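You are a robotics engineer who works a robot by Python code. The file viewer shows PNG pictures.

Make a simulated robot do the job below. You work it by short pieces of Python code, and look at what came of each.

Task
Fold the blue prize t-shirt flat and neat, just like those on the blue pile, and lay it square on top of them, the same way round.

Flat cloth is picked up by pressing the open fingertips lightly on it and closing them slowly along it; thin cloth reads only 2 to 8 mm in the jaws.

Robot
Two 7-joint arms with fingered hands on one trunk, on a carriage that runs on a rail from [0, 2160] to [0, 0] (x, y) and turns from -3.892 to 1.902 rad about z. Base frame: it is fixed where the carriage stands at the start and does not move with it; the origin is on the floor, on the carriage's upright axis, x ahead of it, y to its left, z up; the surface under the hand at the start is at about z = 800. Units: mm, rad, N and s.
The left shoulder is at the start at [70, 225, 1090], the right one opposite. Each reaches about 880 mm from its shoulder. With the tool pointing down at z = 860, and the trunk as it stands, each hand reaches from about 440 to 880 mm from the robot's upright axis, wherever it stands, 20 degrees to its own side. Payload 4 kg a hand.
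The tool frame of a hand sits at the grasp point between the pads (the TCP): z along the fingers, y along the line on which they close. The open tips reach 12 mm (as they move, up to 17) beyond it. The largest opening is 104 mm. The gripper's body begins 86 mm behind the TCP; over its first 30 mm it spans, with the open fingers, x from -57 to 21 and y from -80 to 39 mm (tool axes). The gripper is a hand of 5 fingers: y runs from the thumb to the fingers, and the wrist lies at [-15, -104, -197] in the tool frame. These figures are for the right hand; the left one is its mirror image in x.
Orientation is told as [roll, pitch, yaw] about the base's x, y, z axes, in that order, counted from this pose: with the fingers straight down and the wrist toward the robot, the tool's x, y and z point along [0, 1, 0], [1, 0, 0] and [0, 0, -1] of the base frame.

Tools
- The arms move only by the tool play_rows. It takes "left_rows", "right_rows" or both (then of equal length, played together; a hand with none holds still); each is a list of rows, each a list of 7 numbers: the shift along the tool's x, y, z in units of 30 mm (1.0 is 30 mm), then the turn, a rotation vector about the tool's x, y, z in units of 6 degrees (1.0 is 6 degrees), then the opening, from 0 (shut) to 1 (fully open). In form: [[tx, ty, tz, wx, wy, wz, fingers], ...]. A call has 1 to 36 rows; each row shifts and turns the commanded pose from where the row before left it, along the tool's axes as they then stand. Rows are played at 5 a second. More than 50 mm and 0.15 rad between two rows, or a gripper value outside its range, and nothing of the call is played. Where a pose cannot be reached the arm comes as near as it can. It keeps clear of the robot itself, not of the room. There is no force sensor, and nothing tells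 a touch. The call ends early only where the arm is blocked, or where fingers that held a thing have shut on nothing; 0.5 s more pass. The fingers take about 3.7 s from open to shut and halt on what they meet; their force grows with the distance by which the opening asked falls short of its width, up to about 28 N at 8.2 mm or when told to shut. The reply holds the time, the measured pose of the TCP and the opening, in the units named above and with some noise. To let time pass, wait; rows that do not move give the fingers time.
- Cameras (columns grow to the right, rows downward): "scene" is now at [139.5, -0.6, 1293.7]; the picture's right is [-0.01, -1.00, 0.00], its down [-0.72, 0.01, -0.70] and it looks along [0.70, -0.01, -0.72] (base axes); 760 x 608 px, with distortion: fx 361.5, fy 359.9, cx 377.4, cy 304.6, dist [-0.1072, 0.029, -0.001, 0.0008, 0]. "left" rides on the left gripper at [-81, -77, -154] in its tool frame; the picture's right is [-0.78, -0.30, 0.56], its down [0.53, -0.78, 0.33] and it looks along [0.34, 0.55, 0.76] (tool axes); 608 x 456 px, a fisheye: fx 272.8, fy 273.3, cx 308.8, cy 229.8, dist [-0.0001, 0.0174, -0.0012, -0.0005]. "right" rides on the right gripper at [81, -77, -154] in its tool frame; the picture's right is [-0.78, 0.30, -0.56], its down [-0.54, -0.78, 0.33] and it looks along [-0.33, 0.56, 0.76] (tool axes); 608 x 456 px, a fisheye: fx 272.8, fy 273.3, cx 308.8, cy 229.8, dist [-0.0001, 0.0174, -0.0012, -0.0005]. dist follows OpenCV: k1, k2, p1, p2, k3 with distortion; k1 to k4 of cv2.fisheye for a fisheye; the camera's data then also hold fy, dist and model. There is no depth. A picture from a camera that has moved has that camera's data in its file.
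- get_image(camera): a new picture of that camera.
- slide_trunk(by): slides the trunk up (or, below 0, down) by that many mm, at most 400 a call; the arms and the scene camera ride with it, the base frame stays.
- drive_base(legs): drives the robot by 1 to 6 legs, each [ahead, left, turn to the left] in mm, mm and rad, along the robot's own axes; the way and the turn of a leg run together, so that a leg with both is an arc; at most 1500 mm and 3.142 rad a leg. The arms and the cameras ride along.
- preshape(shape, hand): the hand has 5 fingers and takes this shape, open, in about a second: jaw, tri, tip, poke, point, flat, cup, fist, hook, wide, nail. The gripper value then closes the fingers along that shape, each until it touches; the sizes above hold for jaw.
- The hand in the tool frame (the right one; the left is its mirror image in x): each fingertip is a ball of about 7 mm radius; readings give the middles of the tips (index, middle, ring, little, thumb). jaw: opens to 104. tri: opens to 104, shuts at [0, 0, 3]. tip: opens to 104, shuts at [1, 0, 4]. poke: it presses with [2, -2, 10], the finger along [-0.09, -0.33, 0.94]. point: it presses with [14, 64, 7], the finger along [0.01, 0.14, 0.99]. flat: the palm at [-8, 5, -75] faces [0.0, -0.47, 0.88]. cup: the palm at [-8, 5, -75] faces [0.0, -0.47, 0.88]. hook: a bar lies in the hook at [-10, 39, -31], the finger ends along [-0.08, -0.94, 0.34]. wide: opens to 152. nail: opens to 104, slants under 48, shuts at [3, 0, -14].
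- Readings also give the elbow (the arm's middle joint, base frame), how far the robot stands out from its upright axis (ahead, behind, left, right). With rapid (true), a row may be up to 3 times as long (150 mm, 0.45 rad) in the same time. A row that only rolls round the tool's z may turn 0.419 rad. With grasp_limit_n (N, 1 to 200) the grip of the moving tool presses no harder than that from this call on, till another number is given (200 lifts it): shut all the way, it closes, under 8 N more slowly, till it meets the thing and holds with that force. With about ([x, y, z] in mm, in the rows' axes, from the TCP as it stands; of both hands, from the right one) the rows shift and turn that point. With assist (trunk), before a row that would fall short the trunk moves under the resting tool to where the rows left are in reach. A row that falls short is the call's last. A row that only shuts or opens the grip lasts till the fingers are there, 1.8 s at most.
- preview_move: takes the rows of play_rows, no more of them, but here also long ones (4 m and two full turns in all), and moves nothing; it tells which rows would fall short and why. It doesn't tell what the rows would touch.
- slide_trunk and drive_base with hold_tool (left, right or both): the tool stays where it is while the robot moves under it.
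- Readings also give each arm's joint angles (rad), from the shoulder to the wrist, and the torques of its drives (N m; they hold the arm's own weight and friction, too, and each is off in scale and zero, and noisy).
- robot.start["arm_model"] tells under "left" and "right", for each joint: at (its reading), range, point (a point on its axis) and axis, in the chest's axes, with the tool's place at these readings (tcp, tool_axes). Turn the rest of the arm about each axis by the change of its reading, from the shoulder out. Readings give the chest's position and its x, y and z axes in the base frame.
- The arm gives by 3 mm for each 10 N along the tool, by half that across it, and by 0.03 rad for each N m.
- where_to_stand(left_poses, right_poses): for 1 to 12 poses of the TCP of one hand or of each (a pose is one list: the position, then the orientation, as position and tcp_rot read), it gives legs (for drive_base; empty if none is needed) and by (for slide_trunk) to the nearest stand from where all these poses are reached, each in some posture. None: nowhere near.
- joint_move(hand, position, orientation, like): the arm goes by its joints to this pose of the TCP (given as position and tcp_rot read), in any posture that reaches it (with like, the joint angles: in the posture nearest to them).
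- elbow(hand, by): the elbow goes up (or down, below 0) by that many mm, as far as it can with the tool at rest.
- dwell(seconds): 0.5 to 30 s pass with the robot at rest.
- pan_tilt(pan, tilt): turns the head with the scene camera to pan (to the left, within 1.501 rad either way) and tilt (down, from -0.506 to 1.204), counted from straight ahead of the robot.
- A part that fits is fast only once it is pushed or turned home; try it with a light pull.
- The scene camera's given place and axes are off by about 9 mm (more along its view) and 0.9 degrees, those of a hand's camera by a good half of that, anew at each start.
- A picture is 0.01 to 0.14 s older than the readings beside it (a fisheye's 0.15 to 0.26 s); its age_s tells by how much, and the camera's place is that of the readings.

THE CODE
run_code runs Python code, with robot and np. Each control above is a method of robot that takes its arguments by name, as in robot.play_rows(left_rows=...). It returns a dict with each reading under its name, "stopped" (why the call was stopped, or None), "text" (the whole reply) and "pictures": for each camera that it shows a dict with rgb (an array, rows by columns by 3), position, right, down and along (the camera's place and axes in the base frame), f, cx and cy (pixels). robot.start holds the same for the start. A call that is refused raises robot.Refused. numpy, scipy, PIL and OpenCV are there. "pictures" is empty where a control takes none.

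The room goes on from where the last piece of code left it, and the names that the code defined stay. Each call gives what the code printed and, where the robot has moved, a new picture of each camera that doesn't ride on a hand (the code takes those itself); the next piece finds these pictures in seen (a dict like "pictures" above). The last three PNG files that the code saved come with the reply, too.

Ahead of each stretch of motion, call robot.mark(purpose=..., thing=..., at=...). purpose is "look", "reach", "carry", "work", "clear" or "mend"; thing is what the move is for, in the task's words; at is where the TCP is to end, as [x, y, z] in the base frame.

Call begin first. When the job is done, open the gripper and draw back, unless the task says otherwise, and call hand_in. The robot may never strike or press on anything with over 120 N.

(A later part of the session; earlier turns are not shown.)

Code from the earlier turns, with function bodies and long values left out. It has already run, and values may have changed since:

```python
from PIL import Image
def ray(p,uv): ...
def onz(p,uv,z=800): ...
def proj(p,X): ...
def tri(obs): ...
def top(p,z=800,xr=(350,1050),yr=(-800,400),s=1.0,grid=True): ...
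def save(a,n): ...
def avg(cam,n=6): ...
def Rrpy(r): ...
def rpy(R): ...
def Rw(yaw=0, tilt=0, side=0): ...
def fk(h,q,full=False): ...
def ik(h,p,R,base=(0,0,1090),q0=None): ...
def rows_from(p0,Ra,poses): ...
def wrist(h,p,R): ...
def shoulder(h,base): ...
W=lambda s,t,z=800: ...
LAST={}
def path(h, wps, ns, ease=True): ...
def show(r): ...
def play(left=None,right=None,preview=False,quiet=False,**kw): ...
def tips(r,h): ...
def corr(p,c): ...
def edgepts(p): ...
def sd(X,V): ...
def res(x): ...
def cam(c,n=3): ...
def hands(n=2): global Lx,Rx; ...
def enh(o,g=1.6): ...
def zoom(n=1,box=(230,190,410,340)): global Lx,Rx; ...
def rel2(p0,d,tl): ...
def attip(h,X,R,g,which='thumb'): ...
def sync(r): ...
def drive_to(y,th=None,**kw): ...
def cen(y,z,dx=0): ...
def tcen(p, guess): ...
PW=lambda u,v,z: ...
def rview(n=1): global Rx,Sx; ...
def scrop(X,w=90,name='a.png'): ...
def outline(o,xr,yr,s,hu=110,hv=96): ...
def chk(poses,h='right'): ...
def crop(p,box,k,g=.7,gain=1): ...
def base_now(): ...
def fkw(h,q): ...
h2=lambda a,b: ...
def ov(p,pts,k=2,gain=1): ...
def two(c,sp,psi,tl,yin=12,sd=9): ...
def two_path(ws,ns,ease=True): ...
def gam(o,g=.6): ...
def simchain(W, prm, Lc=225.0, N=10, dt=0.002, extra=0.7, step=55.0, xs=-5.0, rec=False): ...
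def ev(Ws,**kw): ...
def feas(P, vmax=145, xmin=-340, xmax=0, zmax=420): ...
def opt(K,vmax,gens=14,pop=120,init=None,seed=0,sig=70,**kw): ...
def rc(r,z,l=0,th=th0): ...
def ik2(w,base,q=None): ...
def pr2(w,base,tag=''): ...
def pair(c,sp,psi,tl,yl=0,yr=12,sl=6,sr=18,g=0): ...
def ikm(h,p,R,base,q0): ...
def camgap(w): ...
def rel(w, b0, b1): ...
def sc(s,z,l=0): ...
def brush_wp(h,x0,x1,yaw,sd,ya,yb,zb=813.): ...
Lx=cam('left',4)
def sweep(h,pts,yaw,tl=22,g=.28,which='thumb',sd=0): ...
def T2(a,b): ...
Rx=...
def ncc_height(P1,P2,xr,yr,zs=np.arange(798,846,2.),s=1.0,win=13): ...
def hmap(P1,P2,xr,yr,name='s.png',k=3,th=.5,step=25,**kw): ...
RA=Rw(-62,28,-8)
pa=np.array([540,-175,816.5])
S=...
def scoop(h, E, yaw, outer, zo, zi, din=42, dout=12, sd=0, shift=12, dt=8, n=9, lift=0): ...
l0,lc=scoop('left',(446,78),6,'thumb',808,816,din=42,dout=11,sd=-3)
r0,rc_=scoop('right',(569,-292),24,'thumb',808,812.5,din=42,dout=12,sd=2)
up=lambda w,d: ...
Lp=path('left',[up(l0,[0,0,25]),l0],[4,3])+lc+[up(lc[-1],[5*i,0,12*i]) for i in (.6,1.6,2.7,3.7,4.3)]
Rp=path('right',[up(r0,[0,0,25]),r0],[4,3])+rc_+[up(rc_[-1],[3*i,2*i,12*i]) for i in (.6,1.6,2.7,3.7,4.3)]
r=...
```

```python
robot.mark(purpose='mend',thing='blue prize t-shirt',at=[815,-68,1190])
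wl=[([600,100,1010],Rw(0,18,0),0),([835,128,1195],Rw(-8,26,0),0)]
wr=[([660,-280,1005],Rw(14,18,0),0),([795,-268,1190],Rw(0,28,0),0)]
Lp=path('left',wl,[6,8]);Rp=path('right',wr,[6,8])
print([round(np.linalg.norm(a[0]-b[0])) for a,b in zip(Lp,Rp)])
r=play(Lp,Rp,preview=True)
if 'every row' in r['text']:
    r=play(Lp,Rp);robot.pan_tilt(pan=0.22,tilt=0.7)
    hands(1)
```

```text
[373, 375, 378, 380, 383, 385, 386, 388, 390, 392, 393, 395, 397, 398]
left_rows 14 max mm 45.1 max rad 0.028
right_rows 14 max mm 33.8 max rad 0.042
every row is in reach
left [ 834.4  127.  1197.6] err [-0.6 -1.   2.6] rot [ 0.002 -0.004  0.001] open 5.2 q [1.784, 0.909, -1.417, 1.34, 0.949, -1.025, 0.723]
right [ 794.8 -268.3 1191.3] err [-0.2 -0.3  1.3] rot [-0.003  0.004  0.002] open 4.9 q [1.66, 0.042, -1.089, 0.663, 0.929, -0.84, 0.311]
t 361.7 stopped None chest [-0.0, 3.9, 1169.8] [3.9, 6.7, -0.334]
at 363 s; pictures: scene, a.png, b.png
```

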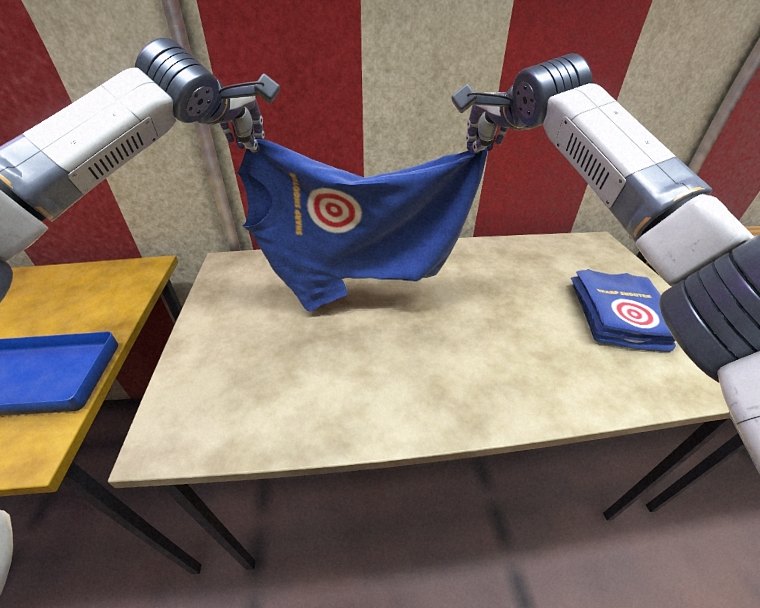

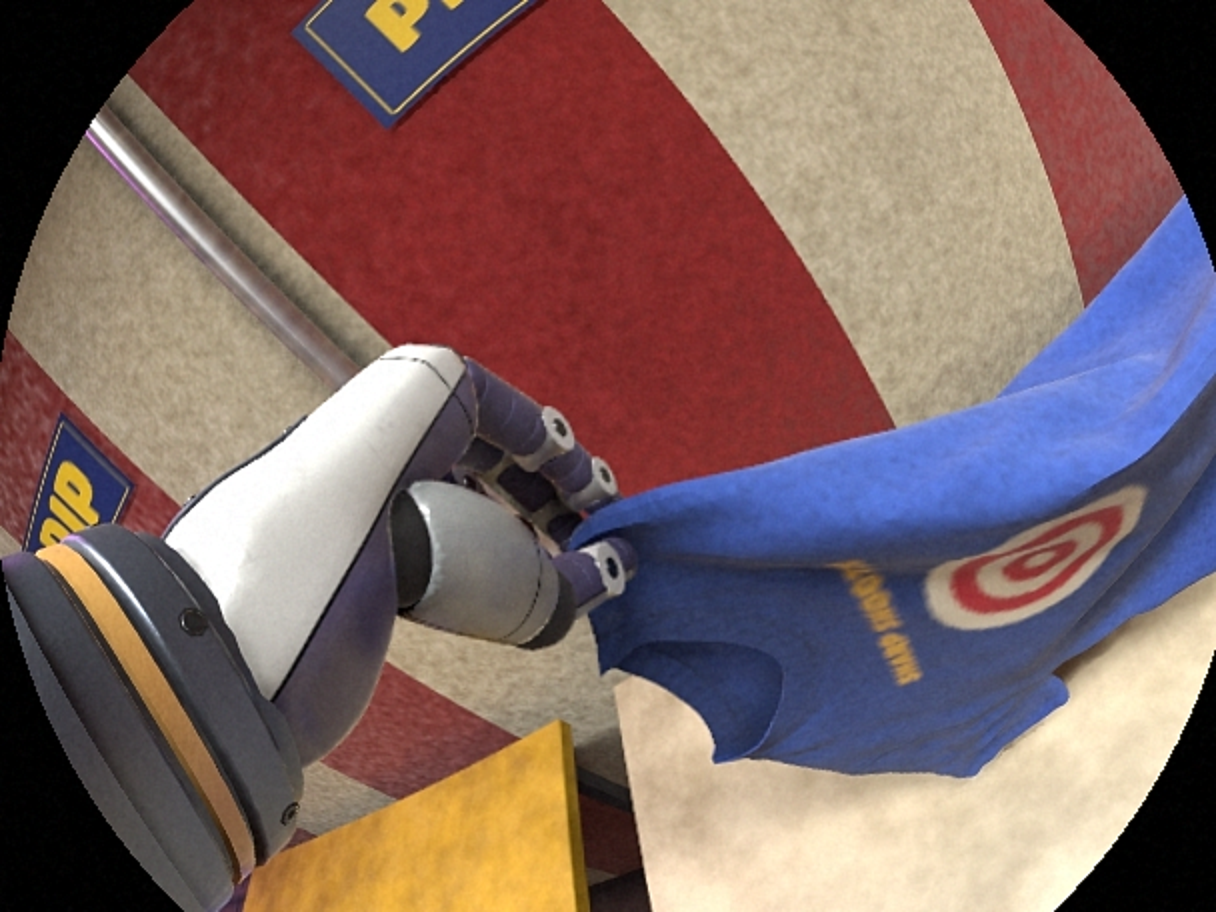

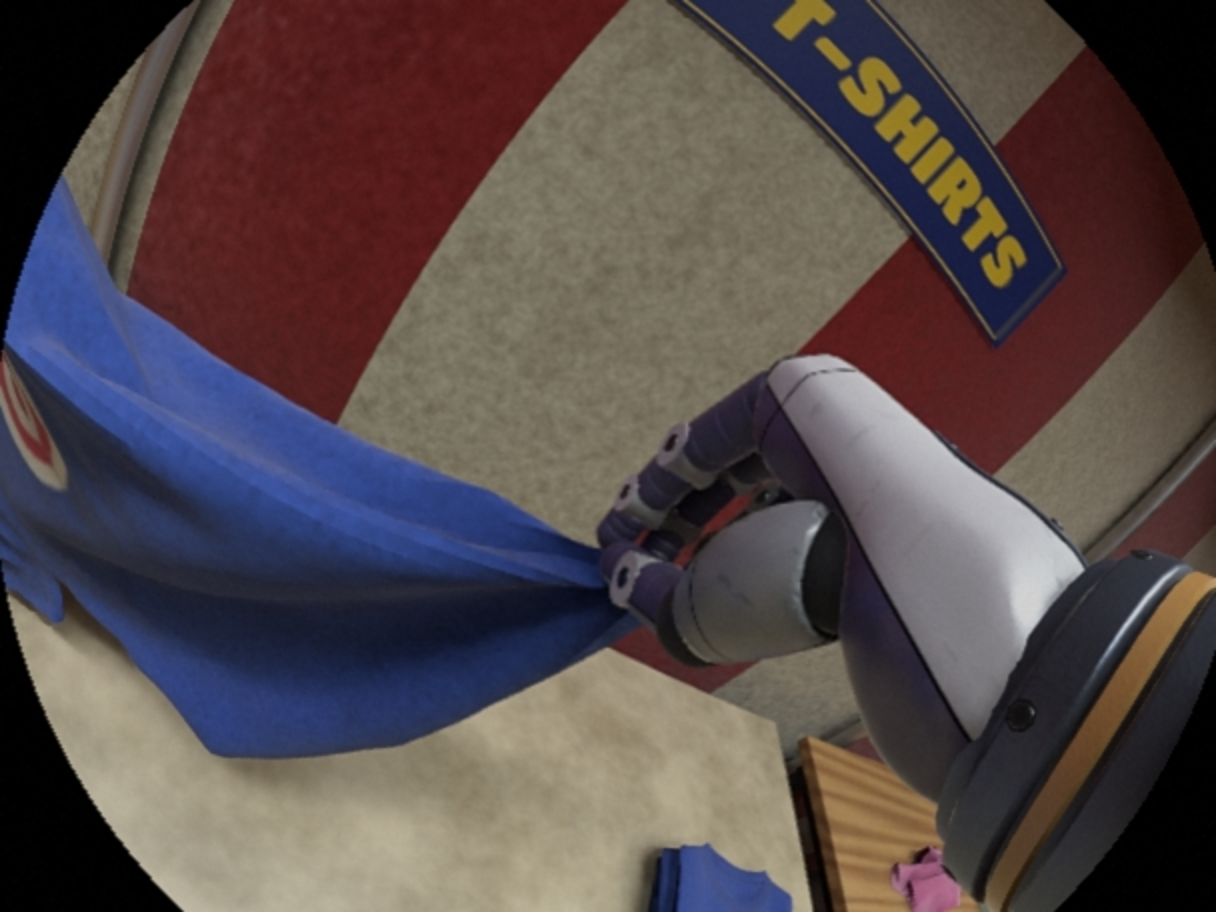

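```python
Lp=path('left',[([838,138,1195],Rw(-6,26,0),0)],[4]);Rp=path('right',[([795,-277,1190],Rw(-3,28,0),0)],[4])
r=play(Lp,Rp);S=cam('scene',3);hands(2)
a=S['rgb'][110:340,220:510].astype(float)/255
Image.fromarray((np.clip(a*1.5,0,1)**.85*255).astype(np.uint8)).resize((1305,1035),Image.LANCZOS).save('s.png')
```

```text
left [ 837.   137.3 1197.3] err [-1.  -0.7  2.3] rot [ 0.002 -0.002 -0.002] open 5.2 q [1.782, 0.916, -1.415, 1.333, 0.932, -1.035, 0.737]
right [ 795.2 -277.2 1191.3] err [ 0.2 -0.2  1.3] rot [-0.002  0.004 -0.005] open 4.9 q [1.665, 0.044, -1.107, 0.665, 0.874, -0.853, 0.387]
t 365.6 stopped None chest [-0.0, 4.1, 1169.8] [3.9, 6.7, -0.334]
at 367 s; pictures: scene, a.png, b.png, s.png
```

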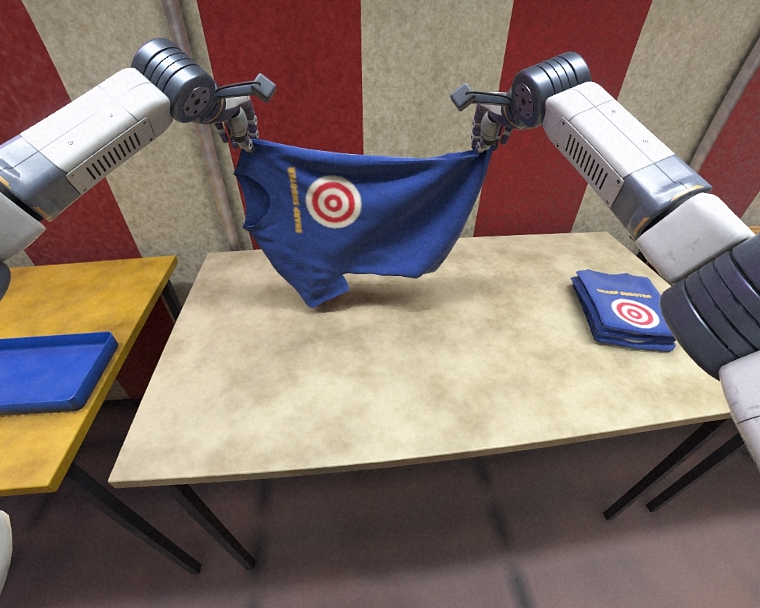

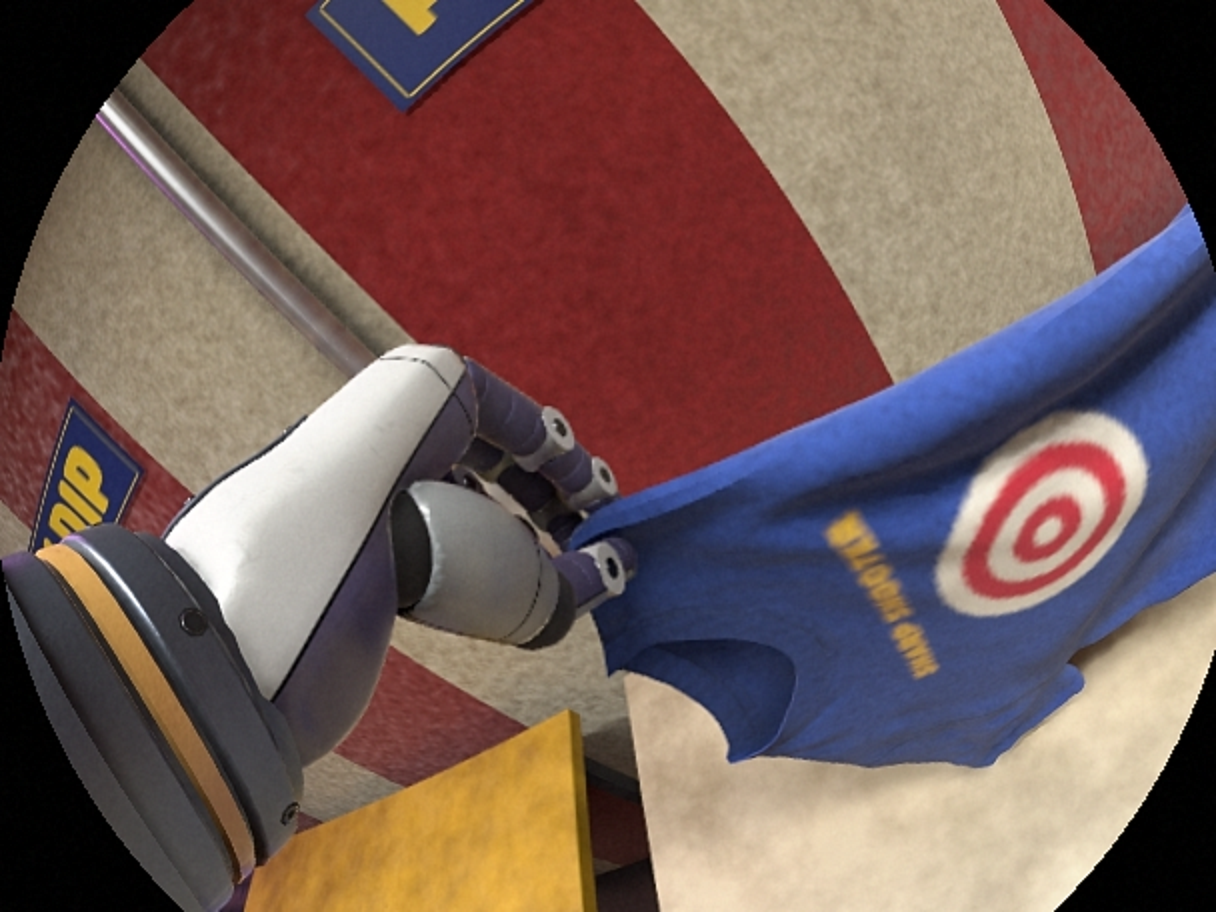

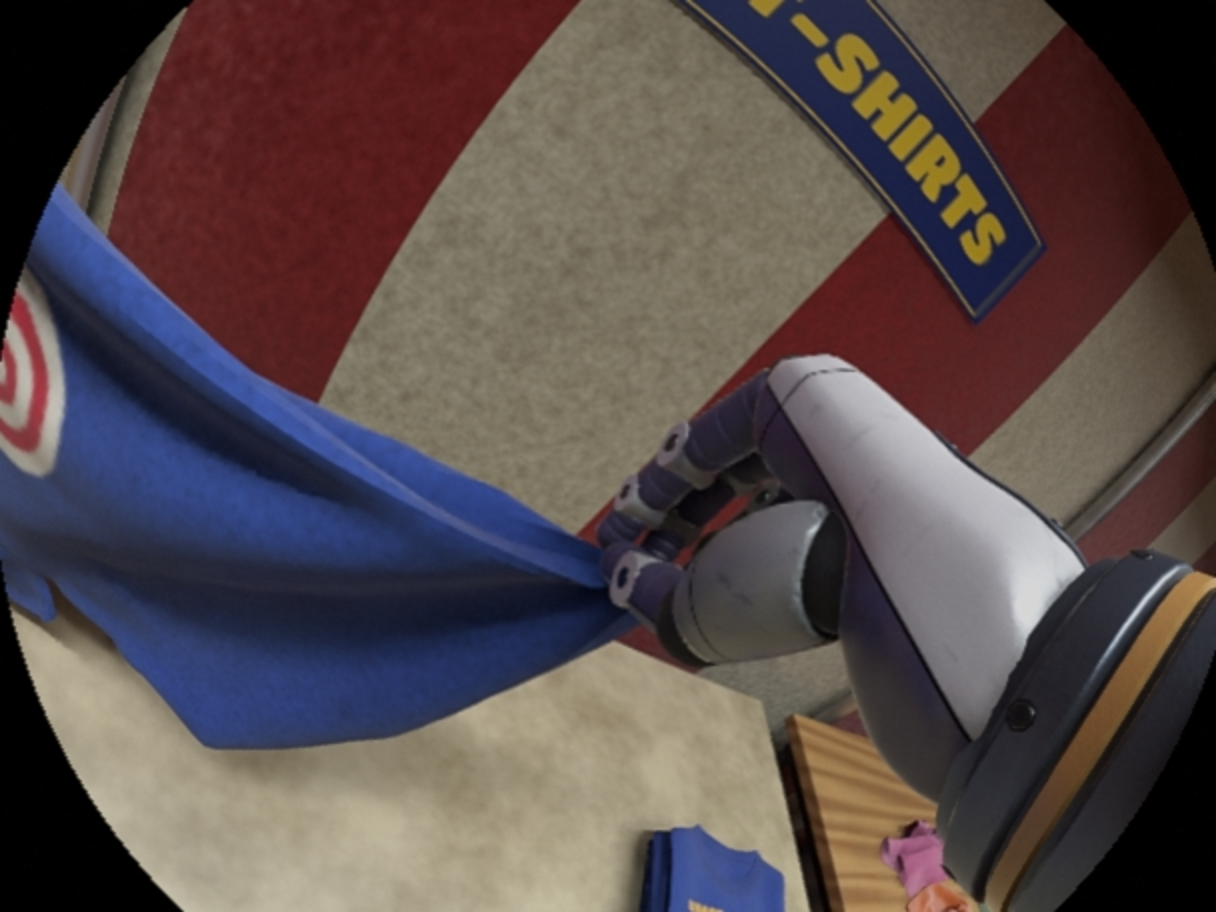

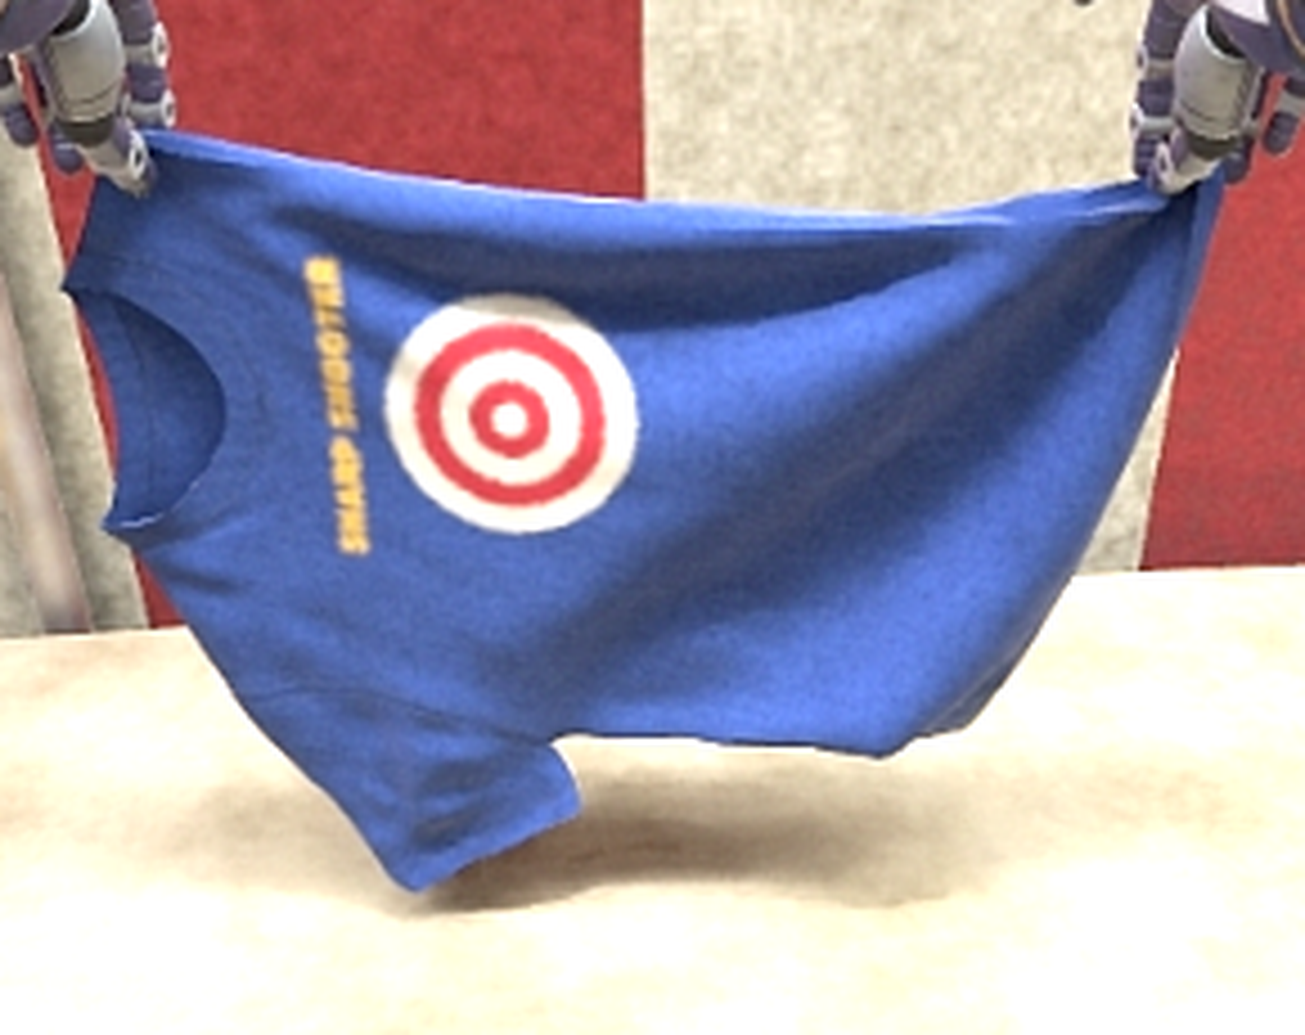

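```python
import time, inspect
S=cam('scene',3);Image.fromarray(S['rgb']).resize((1520,1216),Image.BICUBIC).save('s.png');hands()
show(LAST['r'])
```

```text
left [ 837.   137.3 1197.3] err [-1.  -0.7  2.3] rot [ 0.002 -0.002 -0.002] open 5.2 q [1.782, 0.916, -1.415, 1.333, 0.932, -1.035, 0.737]
right [ 795.2 -277.2 1191.3] err [ 0.2 -0.2  1.3] rot [-0.002  0.004 -0.005] open 4.9 q [1.665, 0.044, -1.107, 0.665, 0.874, -0.853, 0.387]
t 365.6 stopped None chest [-0.0, 4.1, 1169.8] [3.9, 6.7, -0.334]
at 367 s; pictures: s.png, a.png, b.png
```

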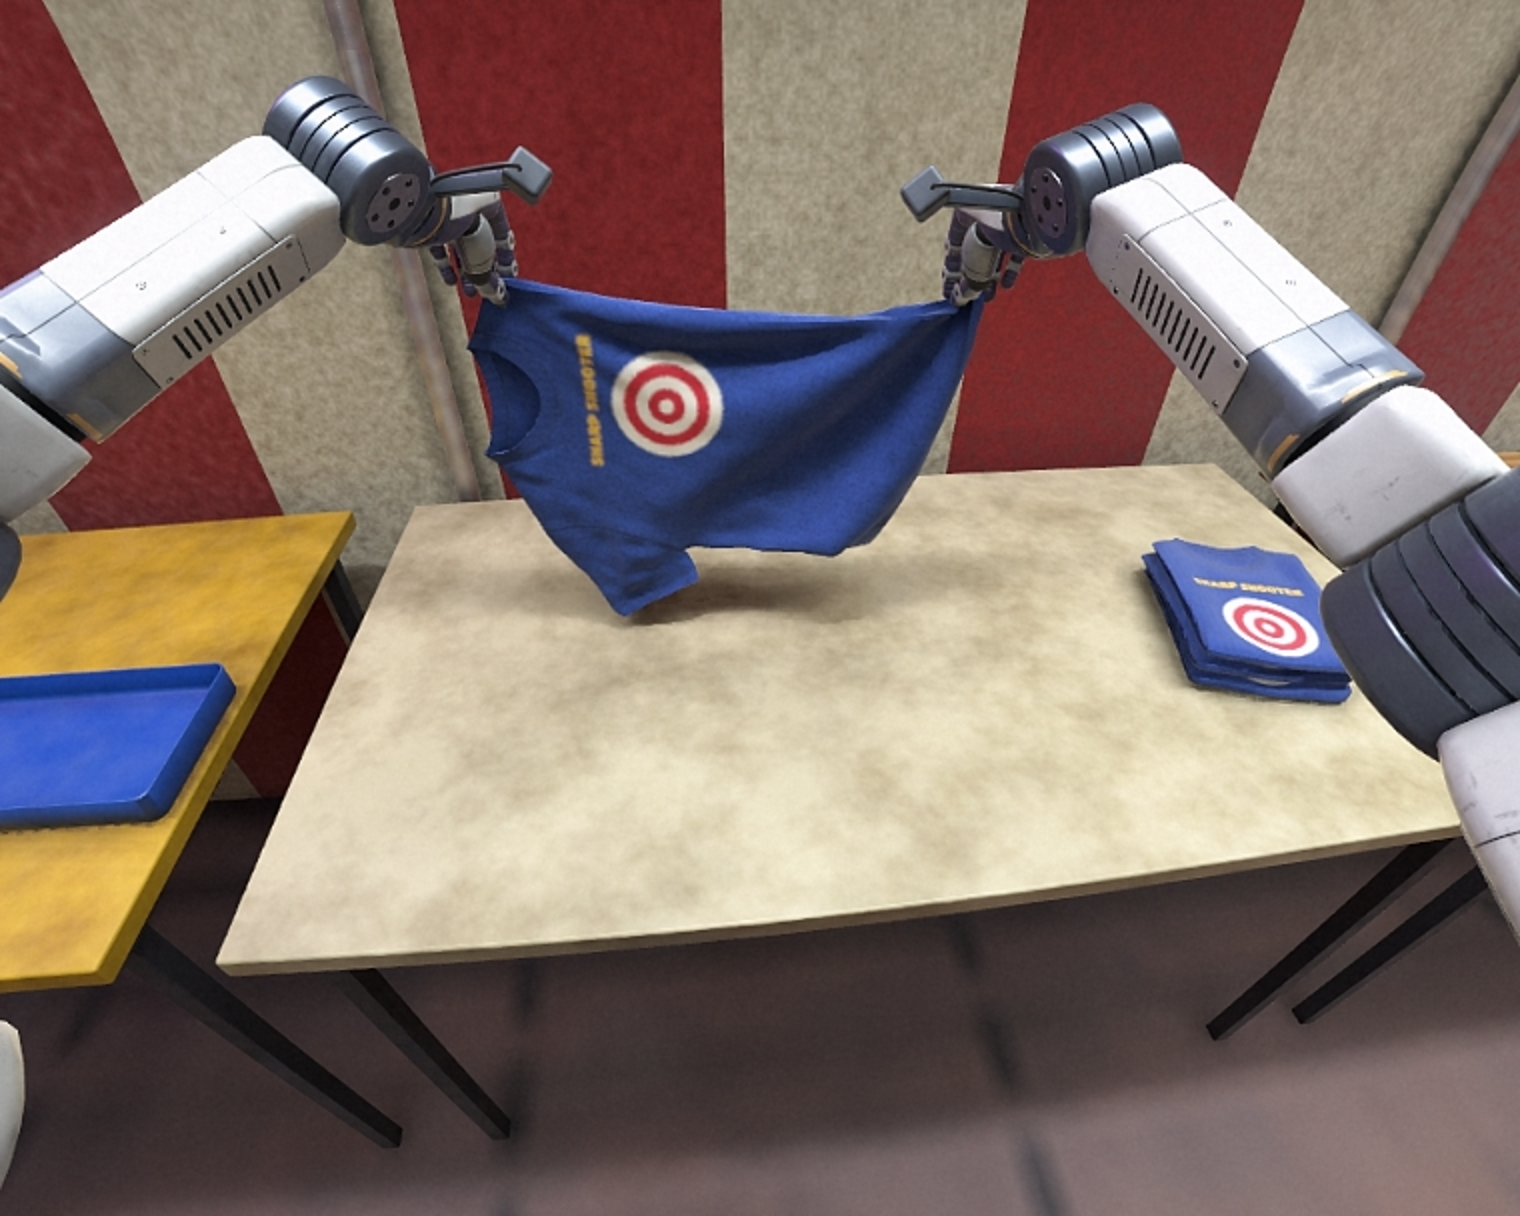

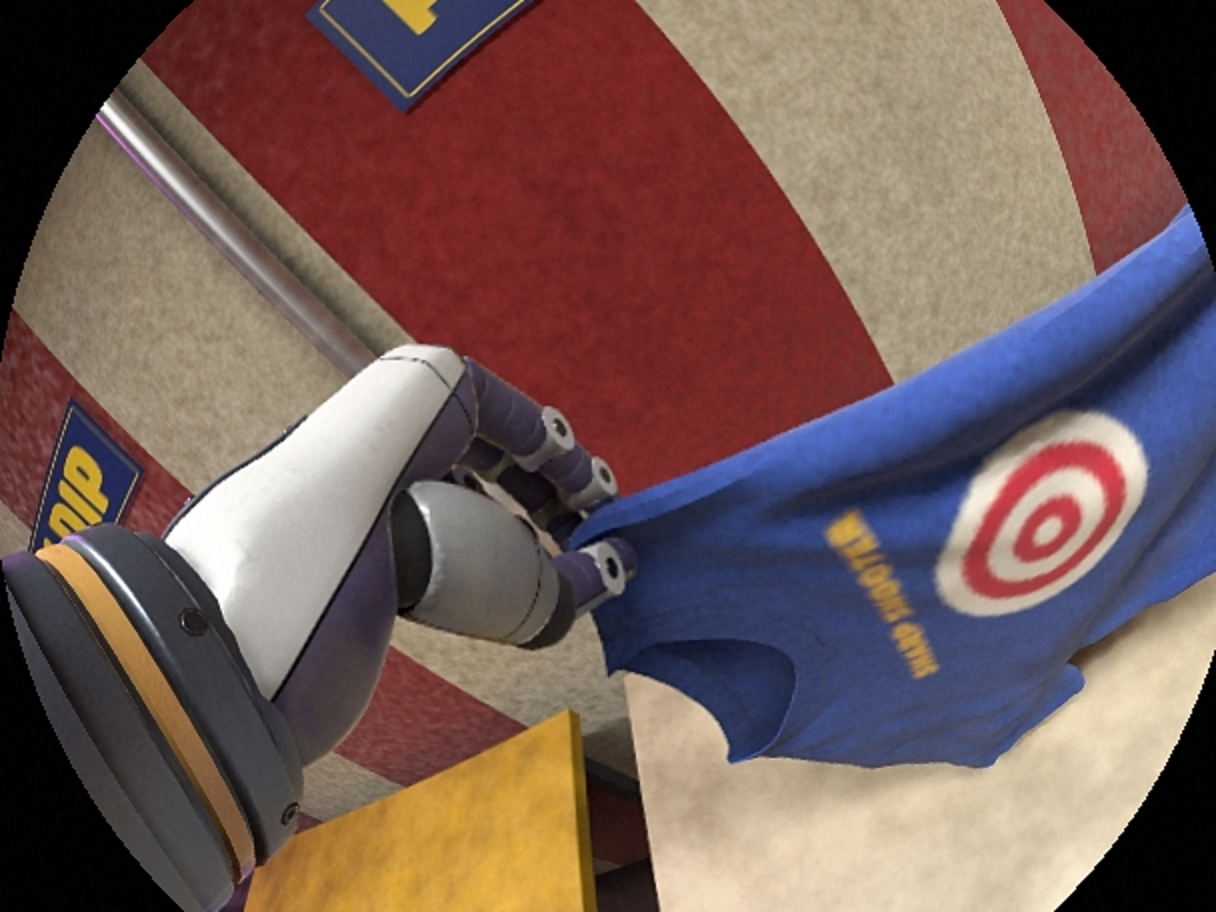

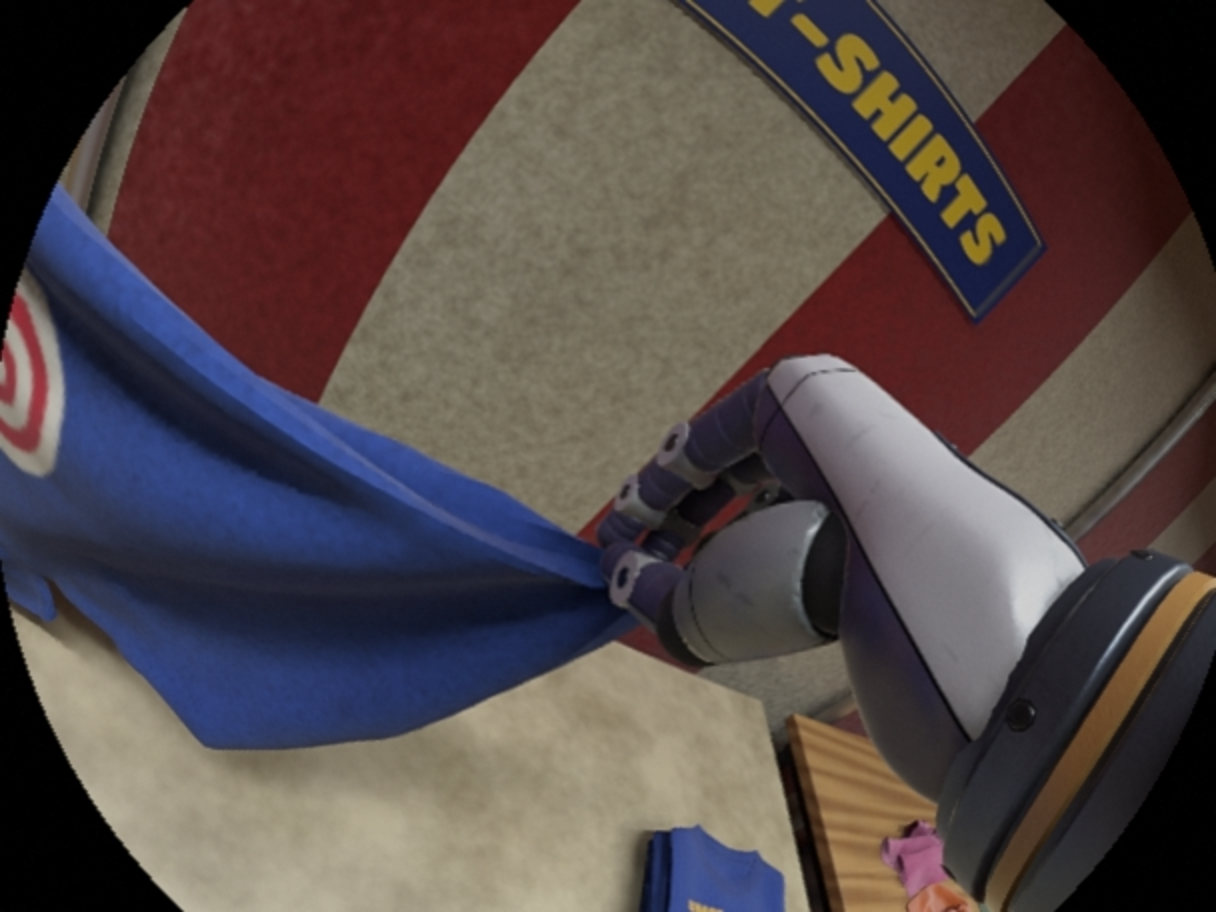

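```python
def TS(s,h,P):
    X,e=tri([(S,[(s[0]/2,s[1]/2)]),(P,[(h[0]/2,h[1]/2)])]);return X.round(0),round(e[0],1)
print('corner',TS((835,556),(208,747),Rx))
print('cuff low',TS((697,580),(50,622),Rx), TS((697,580),(1083,685),Lx))
print('cuff top',TS((625,614),(992,765),Lx))
print('target',TS((666,406),(1048,530),Lx))
print('neck far',TS((487,456),(730,762),Lx),'neck near',TS((469,345),(610,672),Lx))
# hem edge: intersect the silhouettes
se=[(975,330),(962,375),(945,420),(920,470),(895,512),(872,540),(850,550),(835,556)]
re=[(640,625),(590,652),(520,688),(450,720),(390,738),(300,746),(208,747)]
rr=np.array(re,float);t=np.linspace(0,len(rr)-1,200);rr=np.c_[np.interp(t,range(len(re)),rr[:,0]),np.interp(t,range(len(re)),rr[:,1])]
for s in se:
    best=min((TS(s,h,Rx) for h in rr),key=lambda a:a[1]);print(s,best)
a=S['rgb'][120:330,220:510];Image.fromarray(a).resize((1450,1050),Image.BICUBIC).save('s.png')
```

```text
corner (array([ 769., -175.,  927.]), 1.8)
cuff low (array([804., -27., 877.]), 0.5) (array([804., -25., 877.]), 1.6)
cuff top (array([807.,  61., 832.]), 0.0)
target (array([ 804.,   -7., 1093.]), 0.2)
neck far (array([ 824.,  180., 1041.]), 1.3) neck near (array([ 821.,  169., 1157.]), 0.0)
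(975, 330) (array([ 784., -294., 1165.]), 0.1)
(962, 375) (array([ 791., -293., 1119.]), 0.1)
(945, 420) (array([ 792., -284., 1071.]), 0.2)
(920, 470) (array([ 790., -265., 1016.]), 0.0)
(895, 512) (array([ 798., -247.,  960.]), 0.0)
(872, 540) (array([ 796., -224.,  925.]), 0.2)
(850, 550) (array([ 784., -197.,  922.]), 0.2)
(835, 556) (array([ 773., -178.,  923.]), 0.0)
at 367 s; pictures: s.png
```

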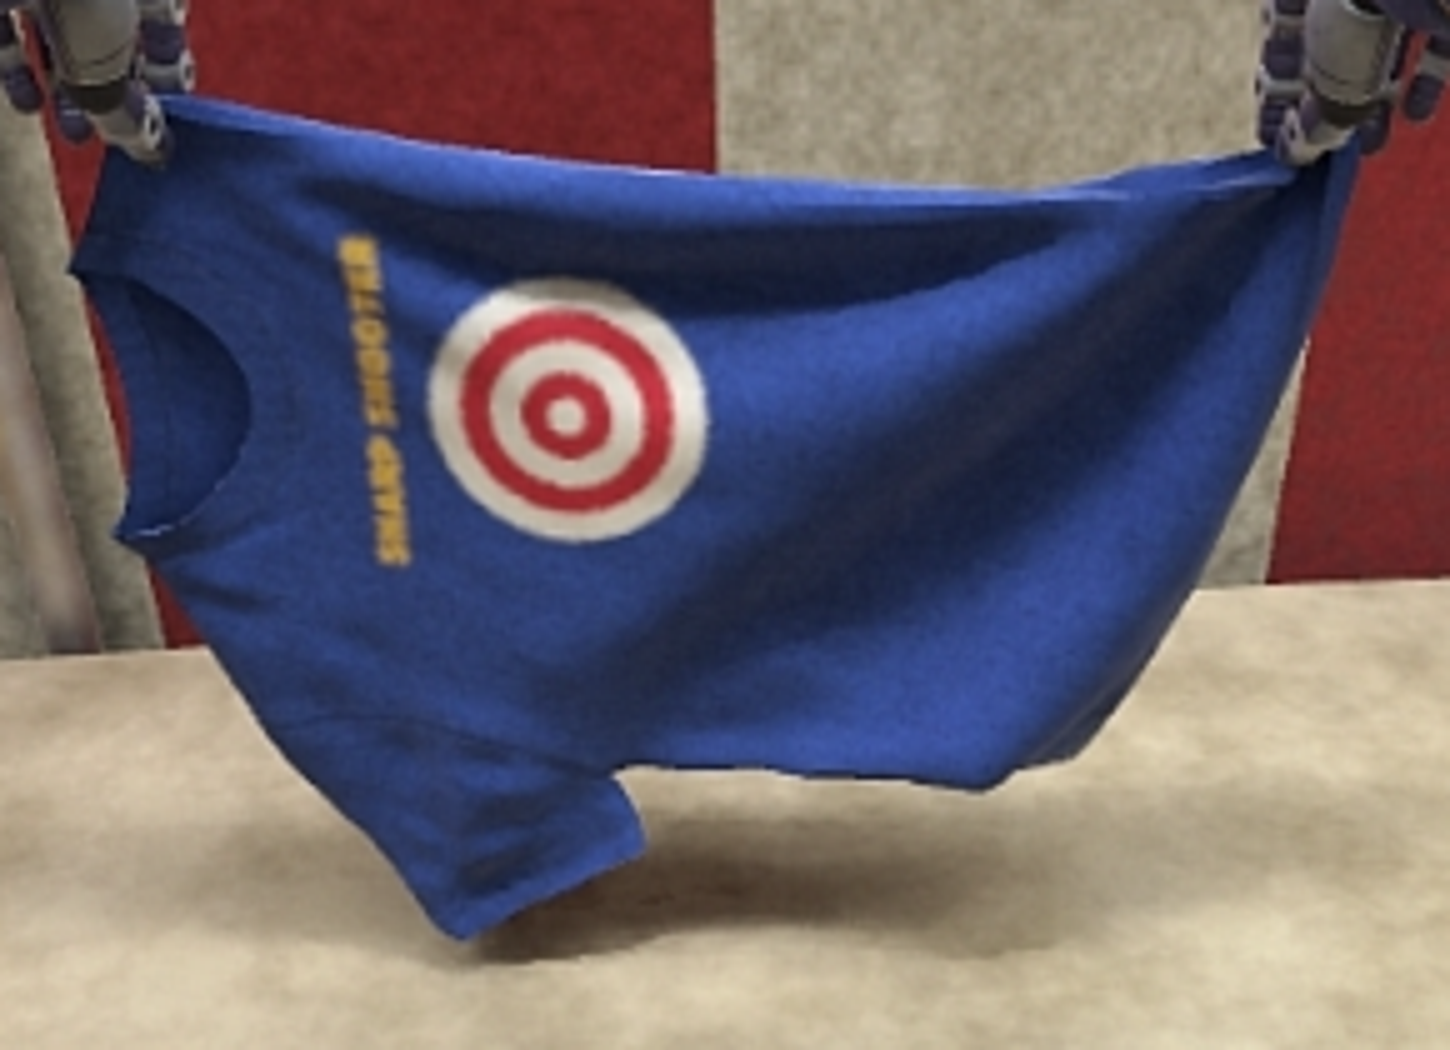

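```python
WL=[((845,136,1160),Rw(-6,26,0),0),((785,142,1075),Rw(-4,24,0),0),((762,222,1048),Rw(-2,22,0),0),((625,232,925),Rw(0,16,0),0),((497,230,828),Rw(0,12,0),0)]
WR=[((812,-280,1152),Rw(-2,28,0),0),((800,-274,1063),Rw(0,26,0),0),((778,-194,1038),Rw(2,24,0),0),((643,-184,920),Rw(4,17,0),0),((517,-186,828),Rw(4,12,0),0)]
ns=[3,7,7,11,8]
L=path('left',WL,ns);R=path('right',WR,ns)
print([round(np.linalg.norm(a[0]-b[0])) for a,b in zip(L,R)])
r=play(L,R,preview=True)
```

```text
[417, 417, 417, 417, 417, 417, 416, 416, 416, 416, 416, 417, 417, 417, 416, 416, 416, 416, 416, 416, 416, 416, 416, 416, 416, 416, 416, 416, 416, 416, 416, 416, 416, 416, 416, 416]
left_rows 36 max mm 21.9 max rad 0.01
right_rows 36 max mm 21.2 max rad 0.012
every row is in reach
at 367 s; pictures: scene
```

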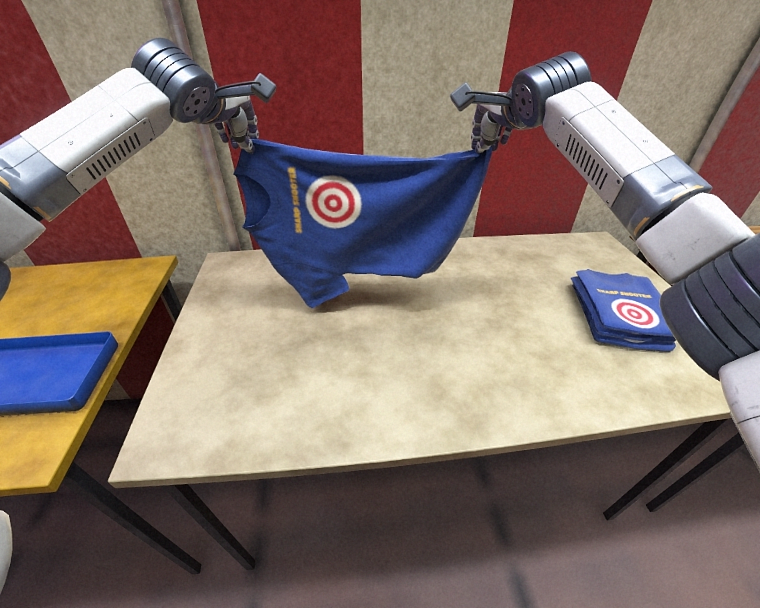

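```python
robot.mark(purpose='mend',thing='blue prize t-shirt',at=[778,-194,1038])
L=path('left',WL[:3],[3,7,8]);R=path('right',WR[:3],[3,7,8])
r=play(L,R)
S=cam('scene',3);Image.fromarray(S['rgb'][120:400,170:520]).resize((1400,1120),Image.BICUBIC).save('s.png');hands()
```

```text
left [ 761.6  221.7 1050.9] err [-0.4 -0.3  2.9] rot [ 0.004 -0.005 -0.   ] open 5.2 q [1.555, 1.279, -1.484, 1.751, 0.752, -0.955, 1.016]
right [ 777.9 -193.3 1038.8] err [-0.1  0.7  0.8] rot [ 0.002 -0.    -0.006] open 4.9 q [1.41, 0.047, -1.19, 0.913, 0.674, -0.812, 0.613]
t 370.6 stopped None chest [0.1, 4.1, 1170.9] [3.9, 6.7, -0.334]
at 371 s; pictures: scene, s.png, a.png, b.png
```

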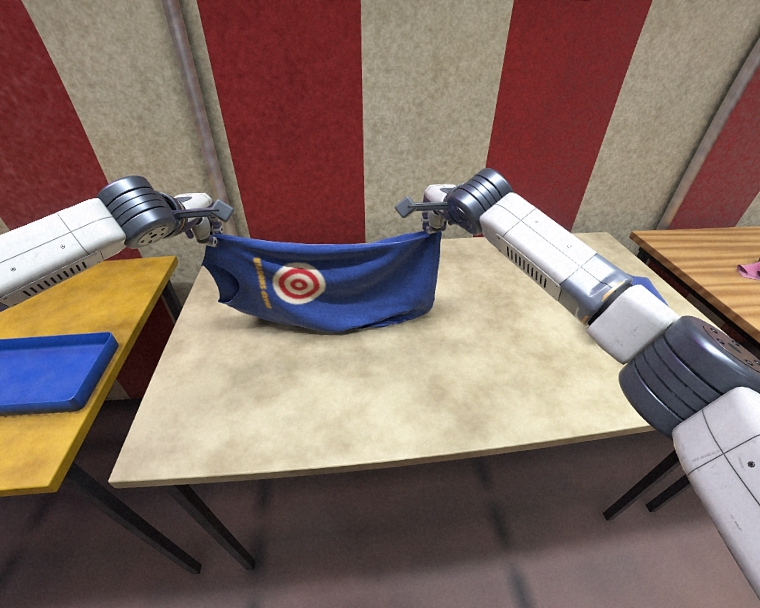

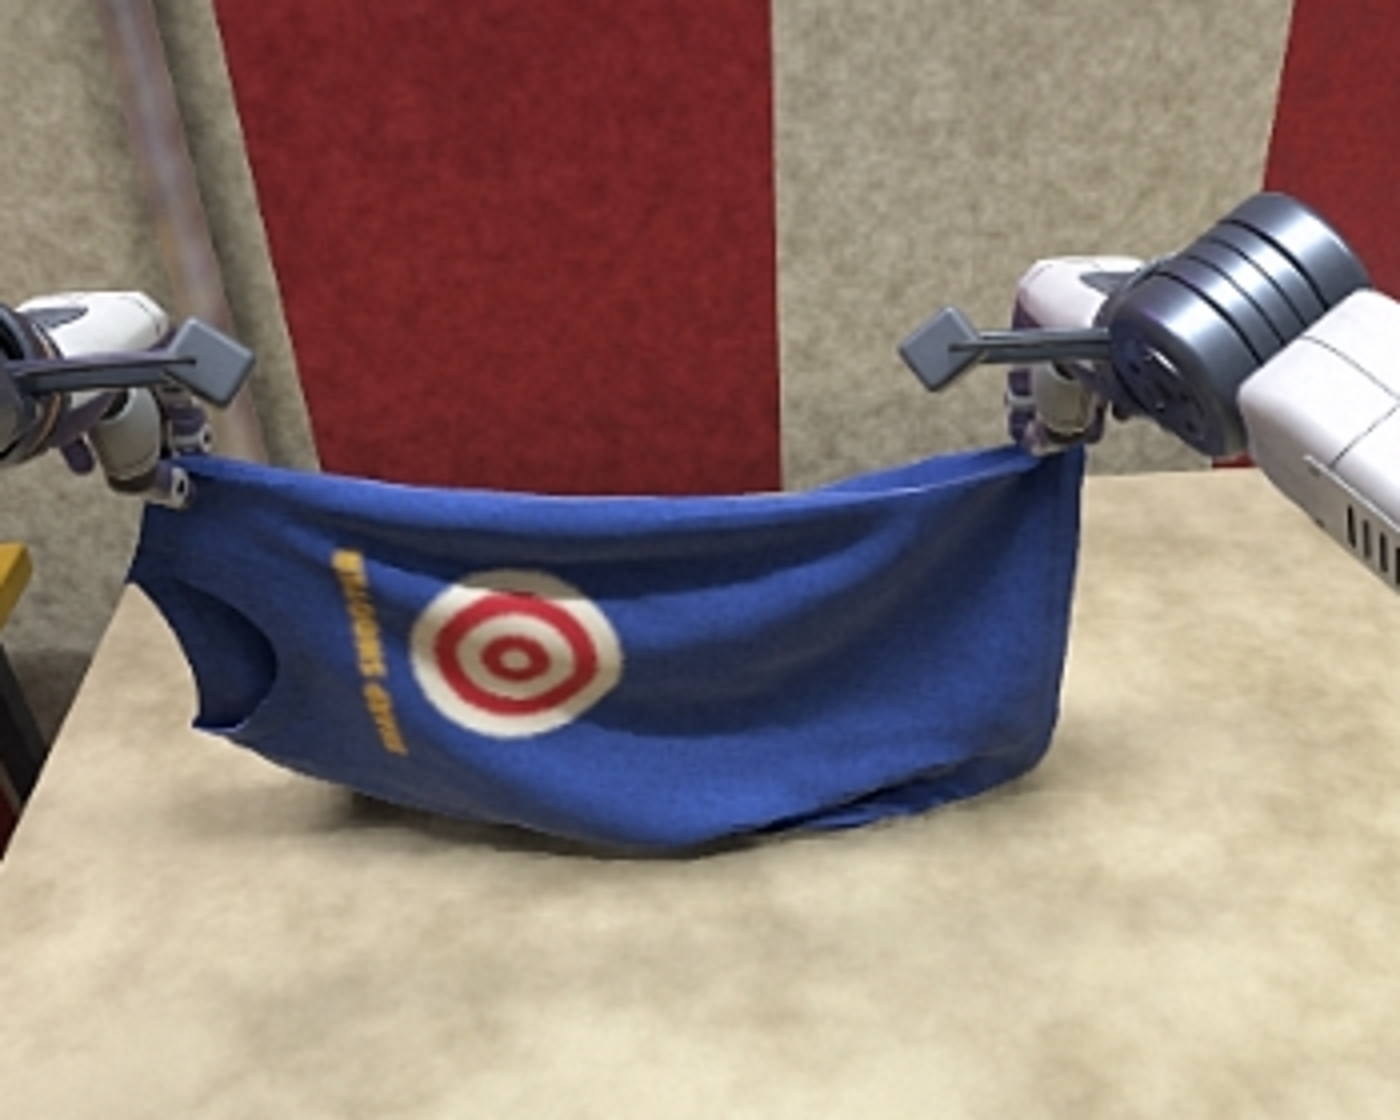

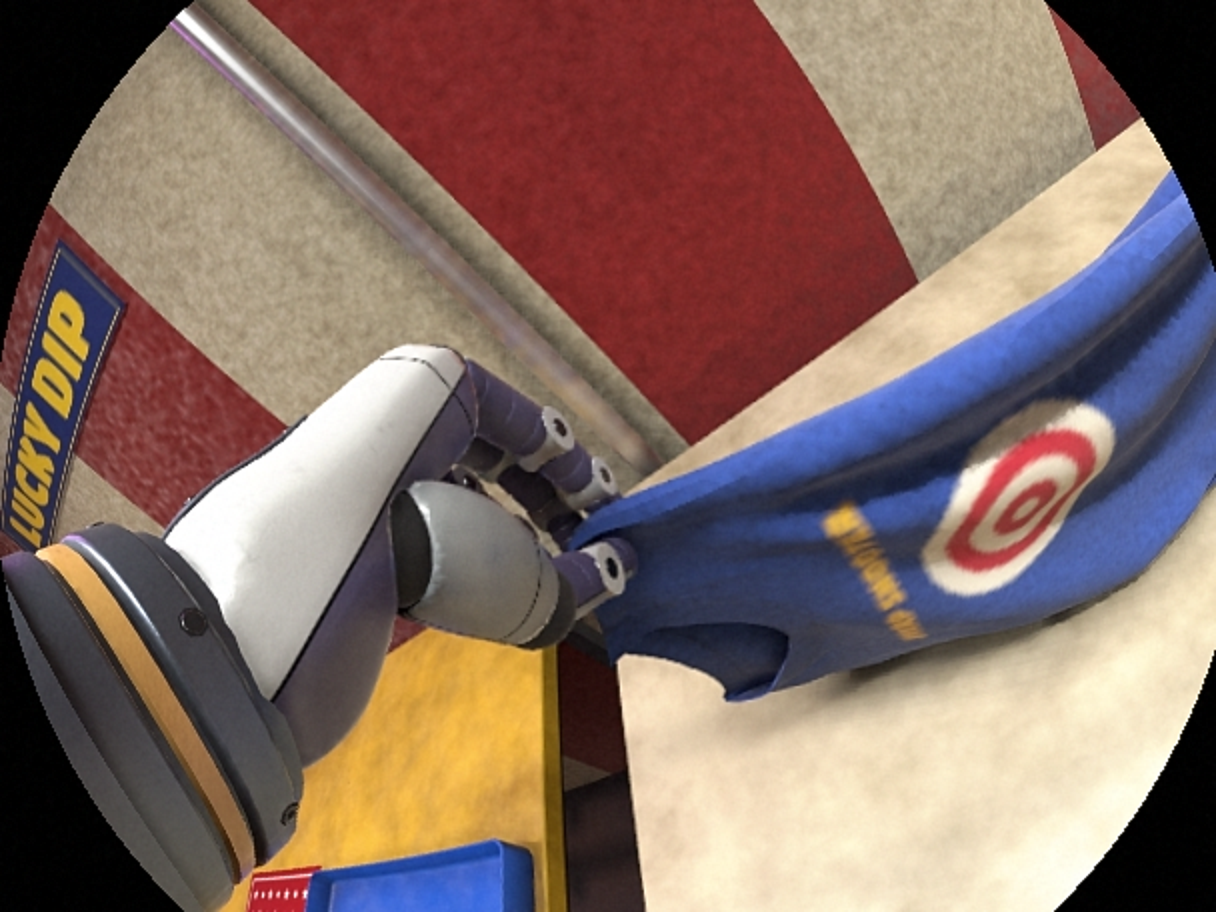

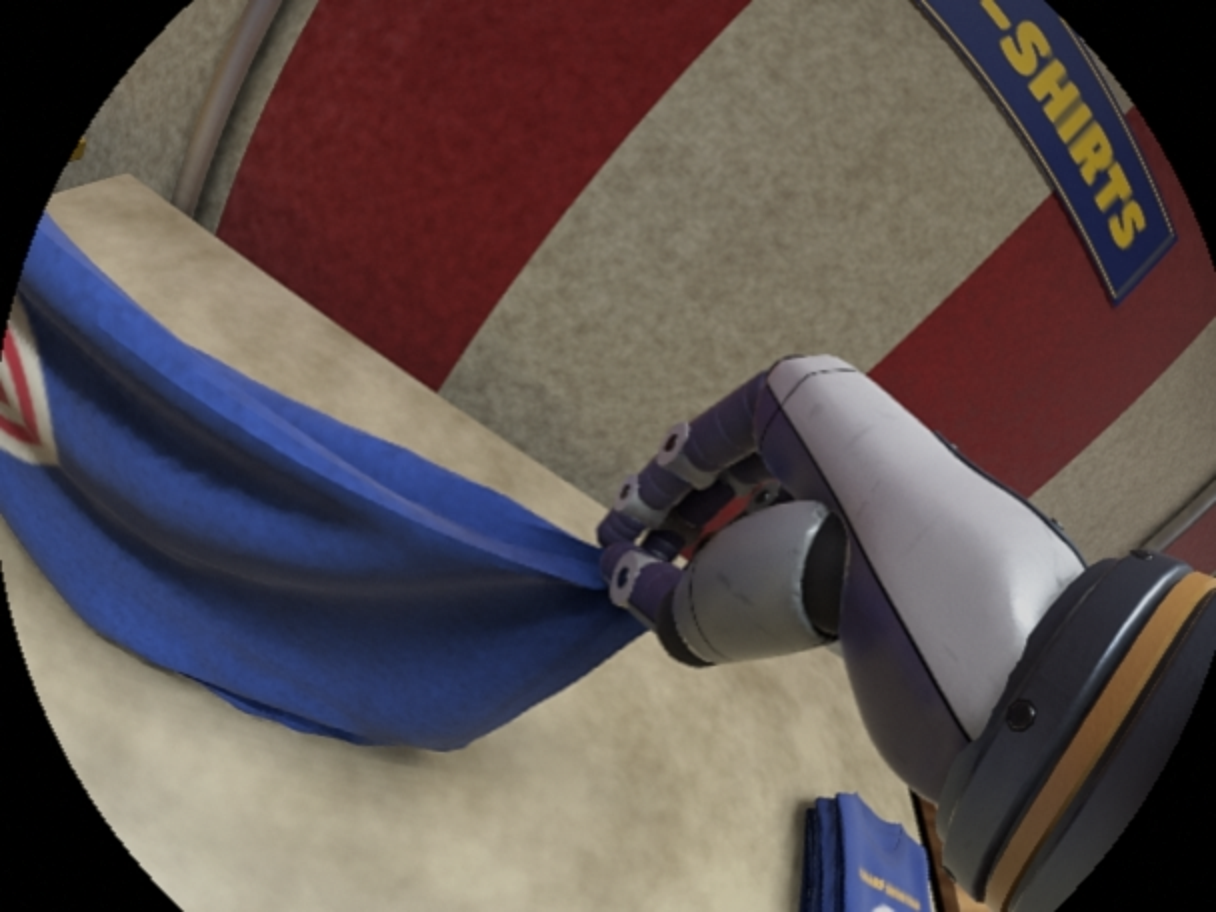

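```python
robot.mark(purpose='mend',thing='blue prize t-shirt',at=[515,-186,828])
WL=[((690,228,1035),Rw(-1,19,0),0),((590,230,935),Rw(0,15,0),0),((497,230,828),Rw(0,12,0),0)]
WR=[((706,-188,1032),Rw(3,21,0),0),((607,-186,933),Rw(4,16,0),0),((515,-186,828),Rw(4,12,0),0)]
L=path('left',WL,[6,10,11]);R=path('right',WR,[6,10,11])
r=play(L,R,preview=True)
if 'every row is in reach' in r['text']:
    r=play(L,R)
    S=cam('scene',3);Image.fromarray(S['rgb'][220:500,130:520]).resize((1560,1120),Image.BICUBIC).save('s.png');hands()
```

```text
left_rows 27 max mm 16.5 max rad 0.01
right_rows 27 max mm 16.8 max rad 0.01
every row is in reach
left [496.7 230.9 830.2] err [-0.3  0.9  2.2] rot [ 0.007 -0.007 -0.003] open 5.2 q [1.058, 1.573, -1.799, 2.402, -0.005, -1.082, 1.789]
right [ 513.6 -185.8  829.6] err [-1.4  0.2  1.6] rot [-0.     0.001 -0.004] open 4.6 q [0.941, 0.543, -1.354, 1.904, 0.316, -1.114, 1.045]
t 376.8 stopped None chest [0.1, 4.1, 1169.8] [3.9, 6.7, -0.334]
at 377 s; pictures: scene, s.png, a.png, b.png
```

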